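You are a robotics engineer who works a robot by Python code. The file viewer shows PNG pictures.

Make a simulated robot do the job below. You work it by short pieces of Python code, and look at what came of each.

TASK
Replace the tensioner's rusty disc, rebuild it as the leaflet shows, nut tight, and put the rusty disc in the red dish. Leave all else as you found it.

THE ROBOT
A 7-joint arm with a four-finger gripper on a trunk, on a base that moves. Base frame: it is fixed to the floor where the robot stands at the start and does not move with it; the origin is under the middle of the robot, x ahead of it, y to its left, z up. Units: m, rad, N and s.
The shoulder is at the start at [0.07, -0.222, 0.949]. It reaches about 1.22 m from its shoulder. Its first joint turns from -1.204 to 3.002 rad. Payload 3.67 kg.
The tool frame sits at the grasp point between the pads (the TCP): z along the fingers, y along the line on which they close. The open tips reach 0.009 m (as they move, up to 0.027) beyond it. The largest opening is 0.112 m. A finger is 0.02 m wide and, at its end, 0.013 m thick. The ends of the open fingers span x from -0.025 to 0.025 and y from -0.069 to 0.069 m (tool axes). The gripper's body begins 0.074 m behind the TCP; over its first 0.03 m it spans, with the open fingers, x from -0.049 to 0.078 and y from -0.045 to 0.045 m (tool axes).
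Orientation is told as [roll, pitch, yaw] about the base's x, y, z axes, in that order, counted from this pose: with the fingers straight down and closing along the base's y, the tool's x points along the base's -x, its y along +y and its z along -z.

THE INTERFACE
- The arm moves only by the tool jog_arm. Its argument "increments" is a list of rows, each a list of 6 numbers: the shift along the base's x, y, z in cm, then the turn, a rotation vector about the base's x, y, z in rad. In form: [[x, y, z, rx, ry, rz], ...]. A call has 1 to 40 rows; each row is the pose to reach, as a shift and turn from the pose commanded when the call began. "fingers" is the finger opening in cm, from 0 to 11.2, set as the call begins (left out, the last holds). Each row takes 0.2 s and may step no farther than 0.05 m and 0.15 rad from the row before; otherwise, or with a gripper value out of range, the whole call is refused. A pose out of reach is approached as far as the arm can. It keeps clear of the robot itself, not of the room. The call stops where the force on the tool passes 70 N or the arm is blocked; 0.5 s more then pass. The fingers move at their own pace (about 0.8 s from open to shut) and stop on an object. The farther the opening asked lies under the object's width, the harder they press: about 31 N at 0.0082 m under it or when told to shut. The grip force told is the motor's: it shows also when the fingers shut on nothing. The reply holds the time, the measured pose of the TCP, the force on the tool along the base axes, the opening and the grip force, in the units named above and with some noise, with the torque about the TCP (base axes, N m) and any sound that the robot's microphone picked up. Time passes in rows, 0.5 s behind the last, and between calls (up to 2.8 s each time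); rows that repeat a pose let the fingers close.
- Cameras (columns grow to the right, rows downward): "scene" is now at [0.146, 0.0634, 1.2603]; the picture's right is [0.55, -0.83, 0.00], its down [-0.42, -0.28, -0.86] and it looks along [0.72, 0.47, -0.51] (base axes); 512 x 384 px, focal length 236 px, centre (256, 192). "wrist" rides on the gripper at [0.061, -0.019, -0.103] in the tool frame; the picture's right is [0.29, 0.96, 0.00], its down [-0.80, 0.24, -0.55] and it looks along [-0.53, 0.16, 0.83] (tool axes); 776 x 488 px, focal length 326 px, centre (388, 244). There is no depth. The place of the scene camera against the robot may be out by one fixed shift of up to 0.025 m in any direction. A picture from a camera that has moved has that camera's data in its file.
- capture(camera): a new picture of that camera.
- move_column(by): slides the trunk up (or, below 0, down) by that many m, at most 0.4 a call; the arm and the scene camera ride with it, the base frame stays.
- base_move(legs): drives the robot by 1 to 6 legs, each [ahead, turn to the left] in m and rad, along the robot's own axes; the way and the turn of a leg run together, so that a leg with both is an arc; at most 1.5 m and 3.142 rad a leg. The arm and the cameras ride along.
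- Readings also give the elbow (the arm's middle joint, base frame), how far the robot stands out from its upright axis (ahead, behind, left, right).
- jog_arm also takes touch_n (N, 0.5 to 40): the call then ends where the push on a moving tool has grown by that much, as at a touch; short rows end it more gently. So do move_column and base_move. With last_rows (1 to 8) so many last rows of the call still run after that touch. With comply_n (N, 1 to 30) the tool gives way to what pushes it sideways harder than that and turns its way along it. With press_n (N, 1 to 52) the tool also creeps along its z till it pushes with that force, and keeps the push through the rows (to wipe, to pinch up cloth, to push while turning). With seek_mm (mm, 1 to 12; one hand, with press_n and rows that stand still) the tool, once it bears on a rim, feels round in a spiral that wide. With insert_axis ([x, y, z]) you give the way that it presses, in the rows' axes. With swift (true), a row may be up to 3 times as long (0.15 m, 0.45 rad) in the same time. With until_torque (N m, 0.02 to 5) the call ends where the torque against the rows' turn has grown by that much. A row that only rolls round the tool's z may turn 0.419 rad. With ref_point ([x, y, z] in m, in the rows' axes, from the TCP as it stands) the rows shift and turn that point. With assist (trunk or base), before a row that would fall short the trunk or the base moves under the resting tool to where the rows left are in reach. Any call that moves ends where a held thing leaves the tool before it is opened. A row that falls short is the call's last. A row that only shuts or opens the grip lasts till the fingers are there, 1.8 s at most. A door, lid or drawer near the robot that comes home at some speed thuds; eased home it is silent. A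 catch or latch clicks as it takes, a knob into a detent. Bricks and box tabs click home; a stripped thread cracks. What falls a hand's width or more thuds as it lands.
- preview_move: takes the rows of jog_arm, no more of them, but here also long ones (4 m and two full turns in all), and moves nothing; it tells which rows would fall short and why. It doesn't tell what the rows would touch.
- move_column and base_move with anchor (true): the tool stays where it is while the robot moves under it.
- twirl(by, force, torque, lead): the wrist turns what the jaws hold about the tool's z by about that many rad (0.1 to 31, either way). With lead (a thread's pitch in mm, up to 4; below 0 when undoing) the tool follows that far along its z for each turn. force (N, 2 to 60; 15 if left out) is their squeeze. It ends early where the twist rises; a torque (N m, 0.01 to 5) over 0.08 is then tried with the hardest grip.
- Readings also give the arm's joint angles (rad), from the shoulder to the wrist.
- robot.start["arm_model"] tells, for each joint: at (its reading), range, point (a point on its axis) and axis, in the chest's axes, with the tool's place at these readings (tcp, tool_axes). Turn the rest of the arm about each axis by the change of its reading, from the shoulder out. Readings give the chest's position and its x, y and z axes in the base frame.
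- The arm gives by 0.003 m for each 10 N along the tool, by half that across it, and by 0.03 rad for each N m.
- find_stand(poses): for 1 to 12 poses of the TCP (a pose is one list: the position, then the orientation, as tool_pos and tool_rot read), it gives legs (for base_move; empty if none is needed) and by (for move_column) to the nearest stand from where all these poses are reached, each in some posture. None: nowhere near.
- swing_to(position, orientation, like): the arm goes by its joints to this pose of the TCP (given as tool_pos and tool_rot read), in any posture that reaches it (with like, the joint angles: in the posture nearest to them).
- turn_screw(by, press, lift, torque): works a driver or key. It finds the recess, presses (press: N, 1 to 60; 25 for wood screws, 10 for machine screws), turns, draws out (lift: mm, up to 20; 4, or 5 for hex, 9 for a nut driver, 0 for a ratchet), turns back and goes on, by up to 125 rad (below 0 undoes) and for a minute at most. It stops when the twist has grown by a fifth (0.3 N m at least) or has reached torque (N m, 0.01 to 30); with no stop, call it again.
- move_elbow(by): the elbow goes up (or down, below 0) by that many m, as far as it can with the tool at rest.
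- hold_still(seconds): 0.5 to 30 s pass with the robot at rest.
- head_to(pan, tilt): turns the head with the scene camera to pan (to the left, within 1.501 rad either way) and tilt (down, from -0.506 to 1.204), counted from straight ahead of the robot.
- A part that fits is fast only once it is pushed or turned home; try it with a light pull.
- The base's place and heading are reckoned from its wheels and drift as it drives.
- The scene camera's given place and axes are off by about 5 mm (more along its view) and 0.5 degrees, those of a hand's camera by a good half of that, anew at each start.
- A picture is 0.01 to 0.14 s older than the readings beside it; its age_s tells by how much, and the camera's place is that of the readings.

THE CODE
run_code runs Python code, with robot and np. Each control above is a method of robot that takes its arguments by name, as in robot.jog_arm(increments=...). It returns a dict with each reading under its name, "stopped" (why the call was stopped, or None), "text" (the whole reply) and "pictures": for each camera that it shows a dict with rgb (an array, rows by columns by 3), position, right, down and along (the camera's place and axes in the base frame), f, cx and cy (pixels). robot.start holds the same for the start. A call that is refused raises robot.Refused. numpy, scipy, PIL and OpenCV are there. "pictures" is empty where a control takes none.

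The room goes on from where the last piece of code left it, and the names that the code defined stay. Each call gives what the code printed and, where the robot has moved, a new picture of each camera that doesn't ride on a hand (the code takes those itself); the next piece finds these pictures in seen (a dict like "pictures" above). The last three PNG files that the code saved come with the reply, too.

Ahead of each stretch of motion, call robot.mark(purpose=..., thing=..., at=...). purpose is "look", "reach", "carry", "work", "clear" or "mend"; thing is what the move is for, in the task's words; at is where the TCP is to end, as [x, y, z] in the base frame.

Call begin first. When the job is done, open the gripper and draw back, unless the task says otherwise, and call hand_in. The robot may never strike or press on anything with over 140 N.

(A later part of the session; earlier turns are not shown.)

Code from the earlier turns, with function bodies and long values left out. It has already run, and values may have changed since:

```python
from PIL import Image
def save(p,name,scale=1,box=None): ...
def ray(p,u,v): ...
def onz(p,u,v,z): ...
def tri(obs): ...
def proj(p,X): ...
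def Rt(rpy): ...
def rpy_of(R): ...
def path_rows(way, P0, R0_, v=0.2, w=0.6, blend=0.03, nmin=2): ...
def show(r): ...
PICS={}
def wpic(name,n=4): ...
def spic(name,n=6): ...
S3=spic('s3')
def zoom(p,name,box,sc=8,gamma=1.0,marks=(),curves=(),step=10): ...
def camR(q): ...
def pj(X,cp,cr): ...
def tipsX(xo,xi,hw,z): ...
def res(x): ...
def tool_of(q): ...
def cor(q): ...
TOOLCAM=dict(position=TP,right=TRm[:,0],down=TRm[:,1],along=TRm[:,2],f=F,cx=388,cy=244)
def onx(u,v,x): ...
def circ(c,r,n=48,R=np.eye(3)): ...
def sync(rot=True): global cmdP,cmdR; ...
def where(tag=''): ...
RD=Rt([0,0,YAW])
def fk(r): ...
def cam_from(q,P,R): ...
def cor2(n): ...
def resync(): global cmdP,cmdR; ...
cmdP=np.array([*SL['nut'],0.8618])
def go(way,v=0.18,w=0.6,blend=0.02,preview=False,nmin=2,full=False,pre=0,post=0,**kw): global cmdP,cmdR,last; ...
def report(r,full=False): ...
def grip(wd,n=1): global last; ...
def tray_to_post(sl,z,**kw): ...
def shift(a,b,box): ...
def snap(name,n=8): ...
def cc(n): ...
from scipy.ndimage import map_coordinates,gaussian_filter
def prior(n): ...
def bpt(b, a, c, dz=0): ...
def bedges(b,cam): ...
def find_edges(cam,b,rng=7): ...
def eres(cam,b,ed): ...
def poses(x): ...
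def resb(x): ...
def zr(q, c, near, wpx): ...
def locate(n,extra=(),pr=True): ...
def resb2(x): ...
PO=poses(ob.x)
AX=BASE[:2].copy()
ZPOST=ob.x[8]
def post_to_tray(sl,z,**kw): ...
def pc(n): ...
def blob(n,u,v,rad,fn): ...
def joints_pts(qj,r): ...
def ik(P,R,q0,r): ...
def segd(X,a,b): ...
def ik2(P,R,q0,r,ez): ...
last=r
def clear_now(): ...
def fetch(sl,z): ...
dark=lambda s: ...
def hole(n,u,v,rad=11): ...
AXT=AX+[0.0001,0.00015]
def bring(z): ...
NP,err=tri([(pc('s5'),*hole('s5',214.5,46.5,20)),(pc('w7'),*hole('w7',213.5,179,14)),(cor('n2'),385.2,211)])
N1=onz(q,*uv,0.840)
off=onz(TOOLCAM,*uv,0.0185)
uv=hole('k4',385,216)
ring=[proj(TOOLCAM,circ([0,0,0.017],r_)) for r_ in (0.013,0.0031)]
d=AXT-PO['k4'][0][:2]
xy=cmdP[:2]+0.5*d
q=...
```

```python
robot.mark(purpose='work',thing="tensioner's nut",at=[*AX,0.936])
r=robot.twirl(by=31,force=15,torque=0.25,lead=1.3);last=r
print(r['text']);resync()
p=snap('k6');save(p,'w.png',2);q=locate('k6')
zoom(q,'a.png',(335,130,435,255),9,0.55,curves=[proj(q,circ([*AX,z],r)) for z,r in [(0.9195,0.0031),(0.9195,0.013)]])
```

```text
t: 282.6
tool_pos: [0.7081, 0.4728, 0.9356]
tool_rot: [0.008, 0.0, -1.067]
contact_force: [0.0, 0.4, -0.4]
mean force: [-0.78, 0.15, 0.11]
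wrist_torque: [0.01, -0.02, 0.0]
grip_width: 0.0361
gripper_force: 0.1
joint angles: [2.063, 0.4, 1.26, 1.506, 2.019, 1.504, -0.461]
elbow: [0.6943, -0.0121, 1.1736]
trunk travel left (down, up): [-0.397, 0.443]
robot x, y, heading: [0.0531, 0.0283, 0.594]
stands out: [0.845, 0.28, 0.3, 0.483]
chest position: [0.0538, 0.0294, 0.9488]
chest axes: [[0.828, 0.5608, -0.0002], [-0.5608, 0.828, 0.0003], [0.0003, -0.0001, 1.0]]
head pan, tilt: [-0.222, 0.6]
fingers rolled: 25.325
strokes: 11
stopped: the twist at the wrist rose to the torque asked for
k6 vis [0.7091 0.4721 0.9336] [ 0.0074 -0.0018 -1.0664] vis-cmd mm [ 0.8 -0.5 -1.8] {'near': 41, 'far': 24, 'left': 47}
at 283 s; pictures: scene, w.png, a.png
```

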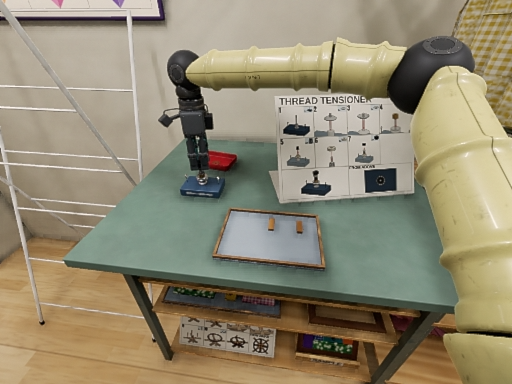

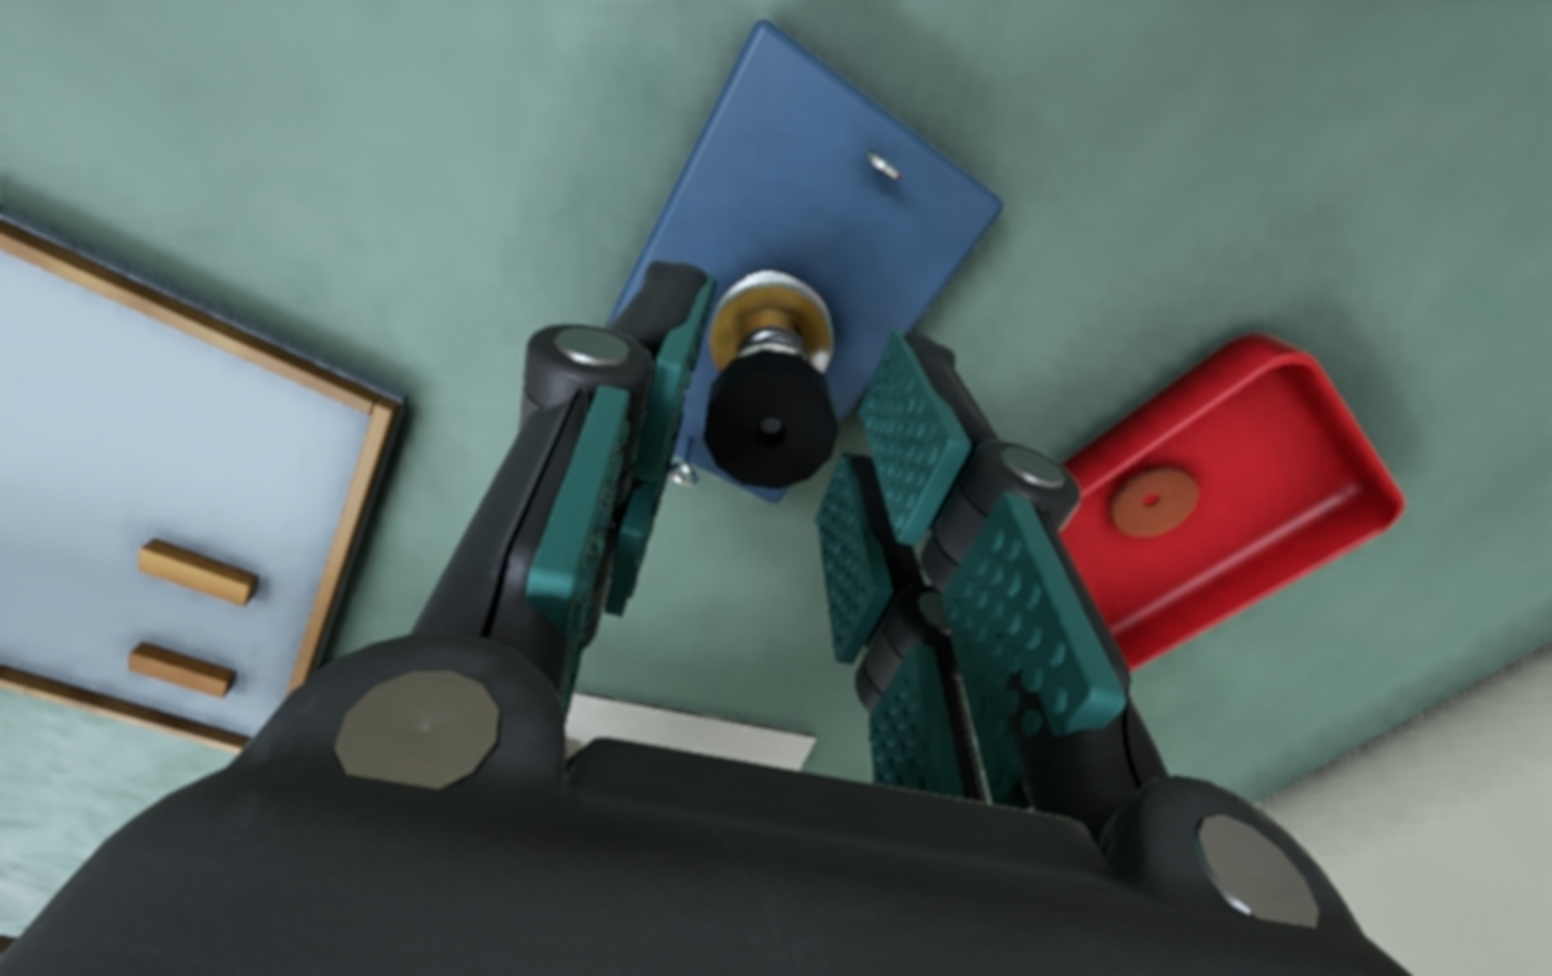

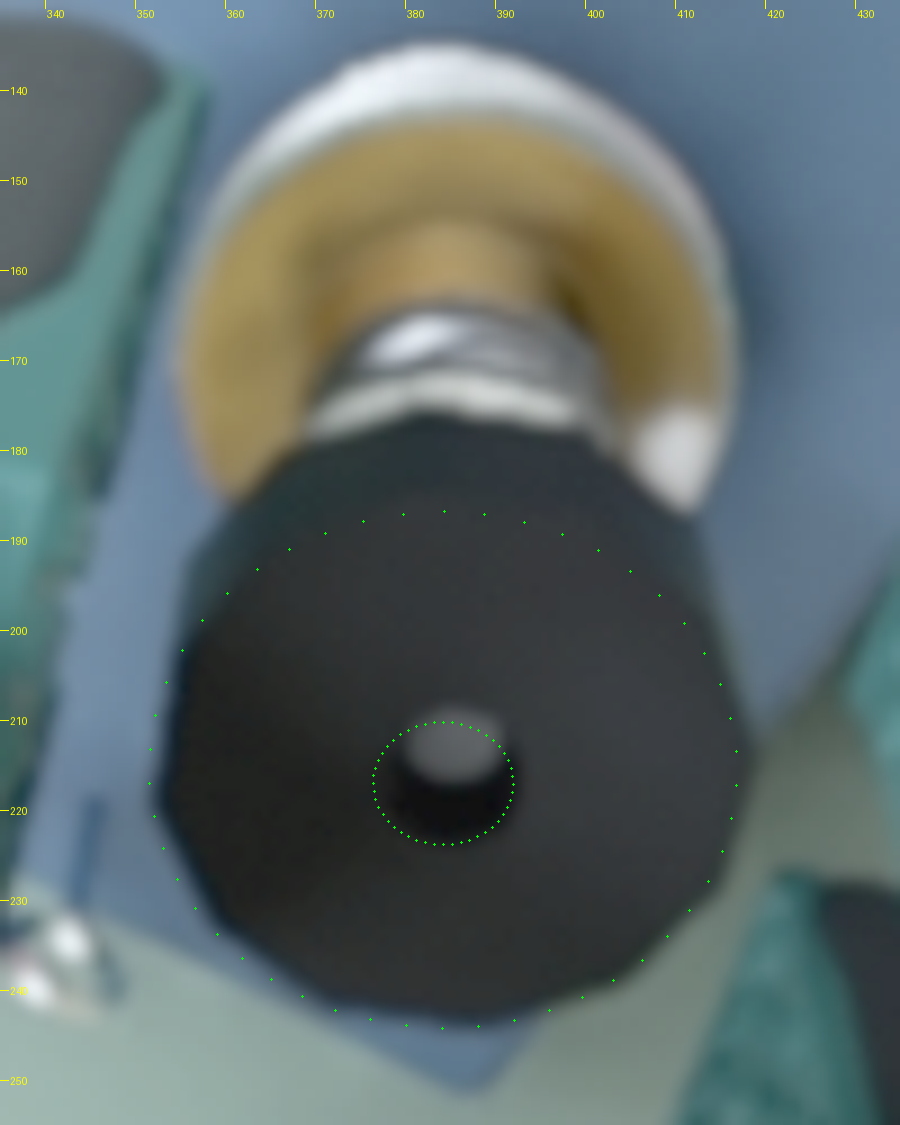

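```python
ims=[]
for n,(u,v) in (('t3',(387.3,218.7)),('t4',(384.8,216)),('t5',(385.8,212.9)),('k5',(385.3,216.5)),('k6',(385.4,216))):
    L=PICS[n]['rgb'].astype(float).mean(2);vs=np.arange(v-14,v+14,0.05)
    pr=np.mean([map_coordinates(L,[vs-.5,0*vs+u+du-.5],order=3) for du in (-1,0,1)],0)
    i1=np.argmax(pr*((vs>v-9)&(vs<v+2)));i2=i1+np.argmin(pr[i1:])
    a_=vs[np.where(pr[:i1]<(pr[:40].mean()+pr[i1])/2)[0][-1]];b_=vs[i1+np.argmax(pr[i1:]<(pr[i1]+pr[i2])/2)];c_=vs[i2+np.argmax(pr[i2:]>(pr[-40:].mean()+pr[i2])/2)]
    print(n,'post visible %.2f  gap %.2f  share %.3f'%(b_-a_,c_-b_,(c_-b_)/(c_-a_)))
    ims.append(np.array(Image.fromarray((255*(PICS[n]['rgb']/255.)**0.5).astype(np.uint8)).crop((round(u)-14,round(v)-14,round(u)+14,round(v)+14)).resize((280,280),Image.BICUBIC)))
Image.fromarray(np.hstack(ims)).save('a.png')
```

```text
t3 post visible 7.20  gap 6.80  share 0.486
t4 post visible 7.40  gap 6.80  share 0.479
t5 post visible 6.40  gap 7.45  share 0.538
k5 post visible 3.25  gap 11.15  share 0.774
k6 post visible 7.20  gap 7.60  share 0.514
at 283 s; pictures: a.png
```

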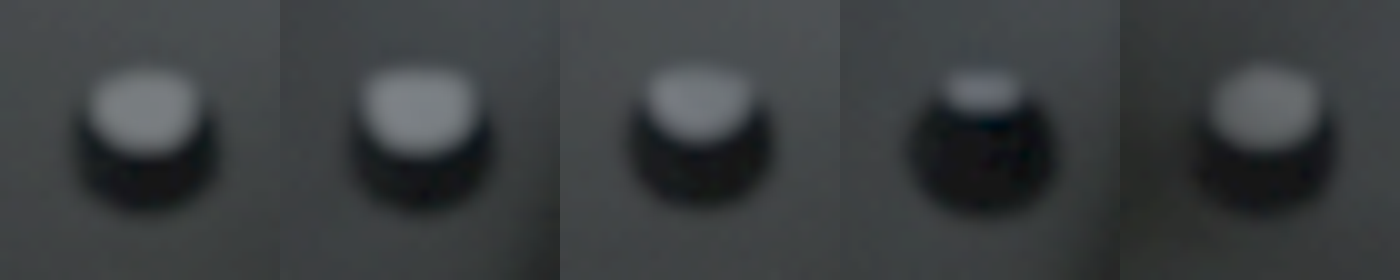

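```python
robot.mark(purpose='clear',thing="tensioner's nut",at=[0.62,0.42,1.06])
r=go([([*cmdP[:2],0.952],Rt([0,0,-0.75])),([0.7058,0.472,0.976],RD)],v=0.08,w=0.65,fingers=4.2)
snap('k7',16);q=locate('k7')
ims=[];big=[]
for n in ('t2','k7'):
    u,v=proj(cam_from(n,*PO[n]),[*AX,0.9195])
    L=PICS[n]['rgb'].astype(float).mean(2);vs=np.arange(v-12,v+12,0.05)
    pr=np.mean([map_coordinates(L,[vs-.5,0*vs+u+du-.5],order=3) for du in (-1,0,1)],0)
    i1=np.argmax(pr*((vs>v-7)&(vs<v+2)));i2=i1+np.argmin(pr[i1:])
    a_=vs[np.where(pr[:i1]<(pr[:40].mean()+pr[i1])/2)[0][-1]];b_=vs[i1+np.argmax(pr[i1:]<(pr[i1]+pr[i2])/2)];c_=vs[i2+np.argmax(pr[i2:]>(pr[-40:].mean()+pr[i2])/2)]
    print(n,'post visible %.2f  gap %.2f  share %.3f'%(b_-a_,c_-b_,(c_-b_)/(c_-a_)))
    ims.append(np.array(Image.fromarray((255*(PICS[n]['rgb']/255.)**0.6).astype(np.uint8)).crop((round(u)-35,round(v)-68,round(u)+35,round(v)+32)).resize((700,1000),Image.BICUBIC)))
Image.fromarray(np.hstack(ims)).save('a.png')
```

```text
{'t': 285.8, 'stopped': None, 'tool_pos': [0.7051, 0.4707, 0.976], 'tool_rot': [0.001, 0.002, 0.265], 'contact_force': [-1.0, -0.7, -0.4], 'wrist_torque': [0.0, -0.01, 0.01], 'grip_width': 0.042, 'gripper_force': 0.0}
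  meas-cmd mm [-0.7 -1.3  0. ]
k7 vis [0.7055 0.4718 0.9766] [0.0014 0.002  0.2646] vis-cmd mm [-0.3 -0.2  0.6] {'near': 54, 'far': 15, 'right': 25, 'left': 18}
t2 post visible 7.45  gap 4.40  share 0.371
k7 post visible 7.45  gap 4.50  share 0.377
at 286 s; pictures: scene, a.png
```

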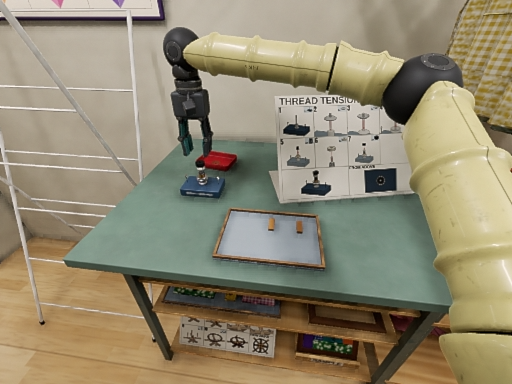

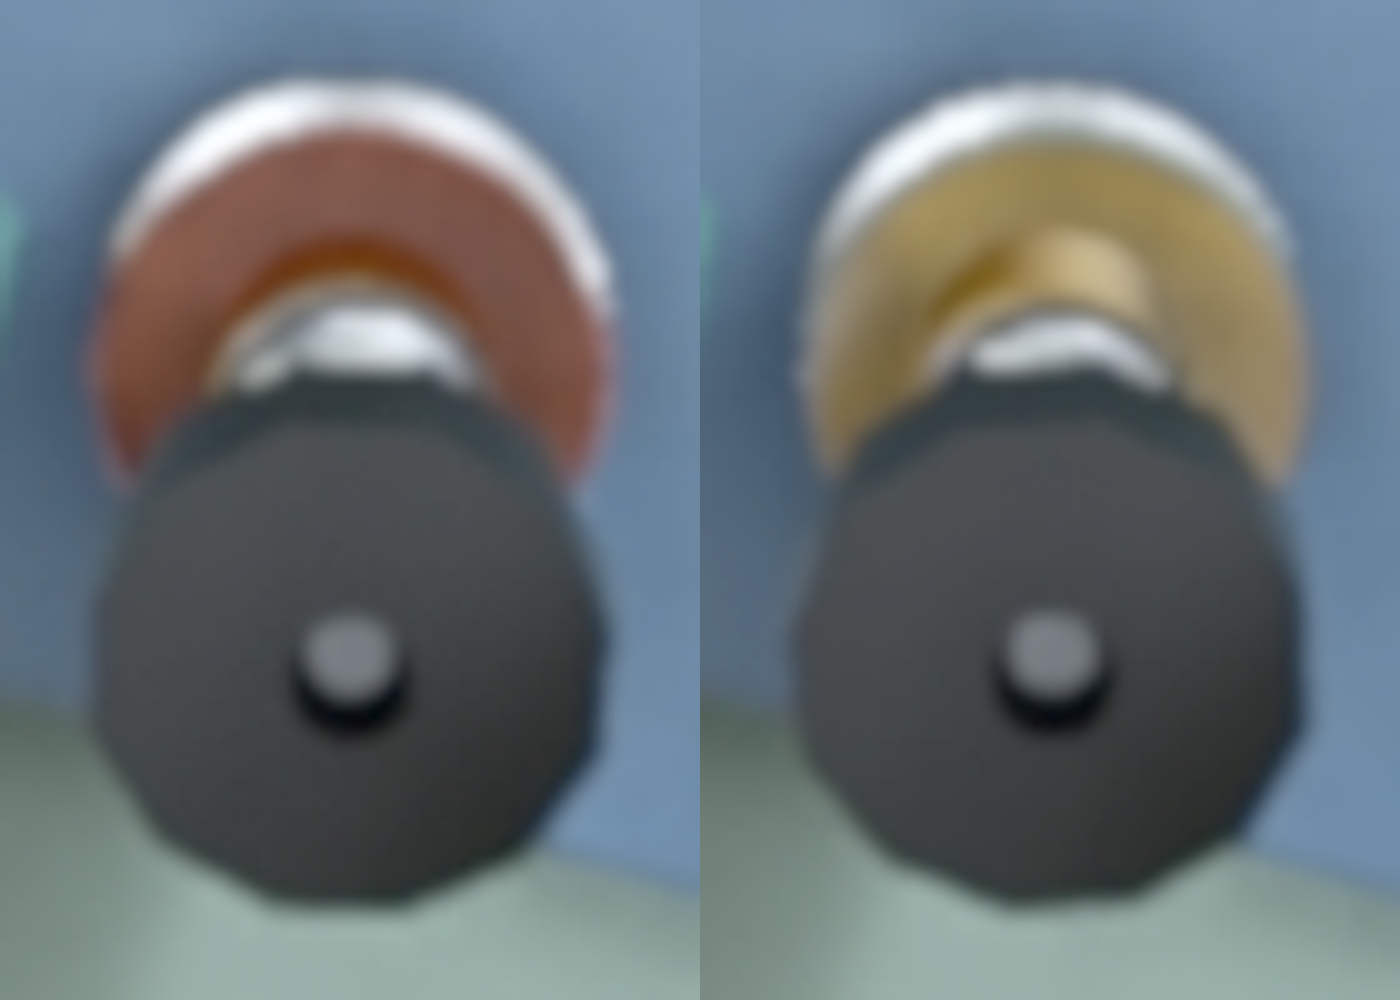

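```python
r=go([([0.695,0.467,1.01],RD),([0.60,0.43,1.07],RD)],v=0.15,fingers=11.2)
p=snap('z');save(p,'w.png',1.6)
S9=spic('s9')
box=(165,85,425,280)
Image.fromarray(np.hstack([np.array(Image.fromarray(x['rgb']).crop(box).resize((780,585),Image.LANCZOS)) for x in (S3,S9)])).save('a.png')
```

```text
{'t': 287.9, 'stopped': None, 'tool_pos': [0.5982, 0.429, 1.0709], 'tool_rot': [0.004, -0.005, 0.263], 'contact_force': [0.7, 0.1, 1.1], 'wrist_torque': [-0.01, 0.01, 0.02], 'grip_width': 0.1121, 'gripper_force': 0.0}
  meas-cmd mm [-1.8 -1.   0.9]
at 288 s; pictures: scene, w.png, a.png
```

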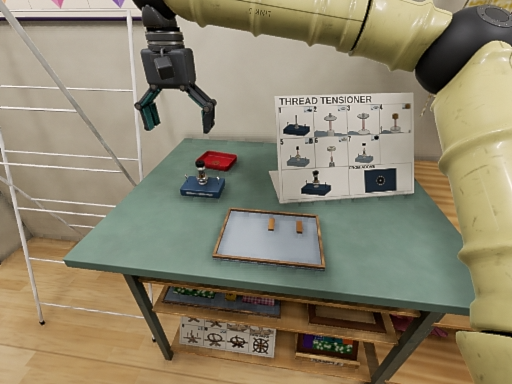

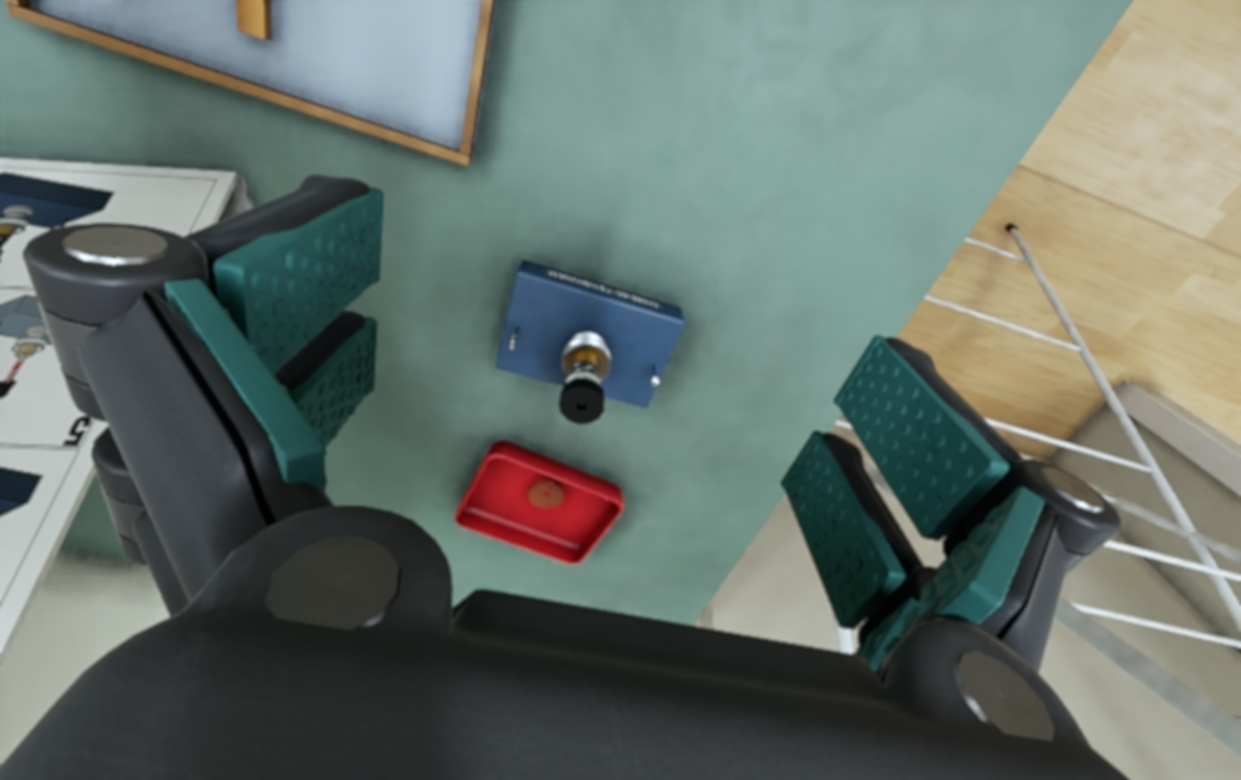

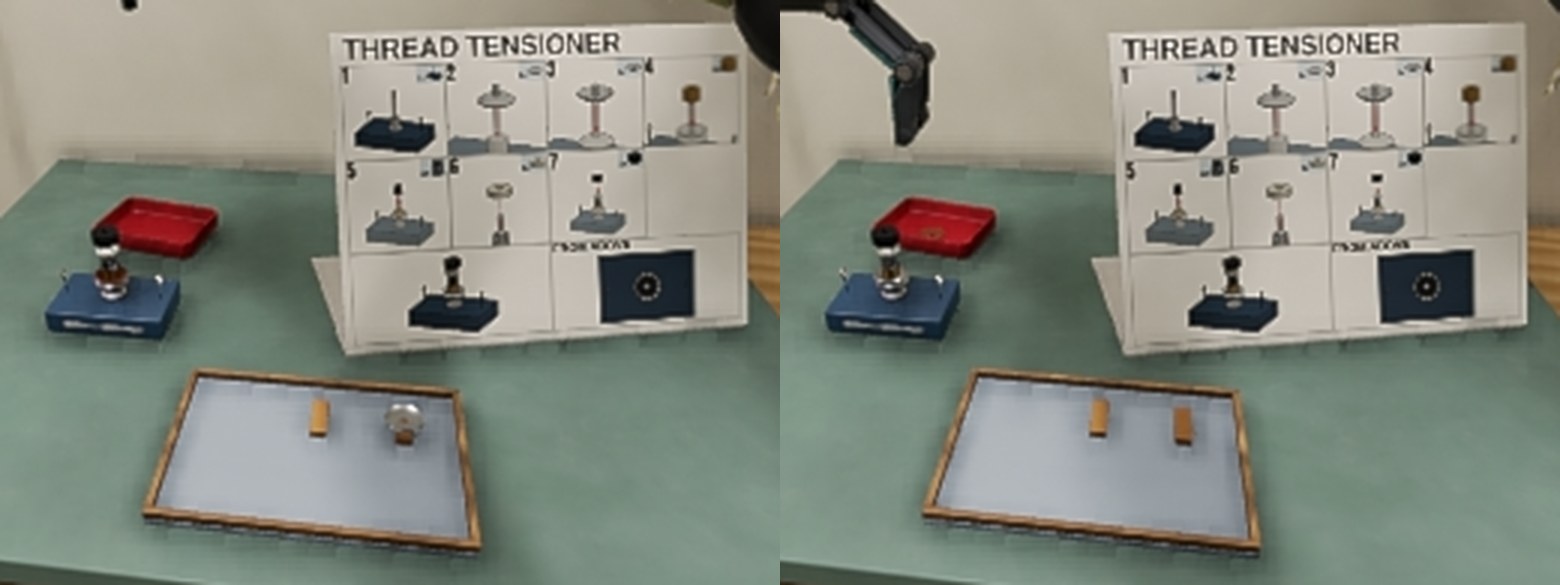

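Request:
hand_in()

```text
Handed in.
```

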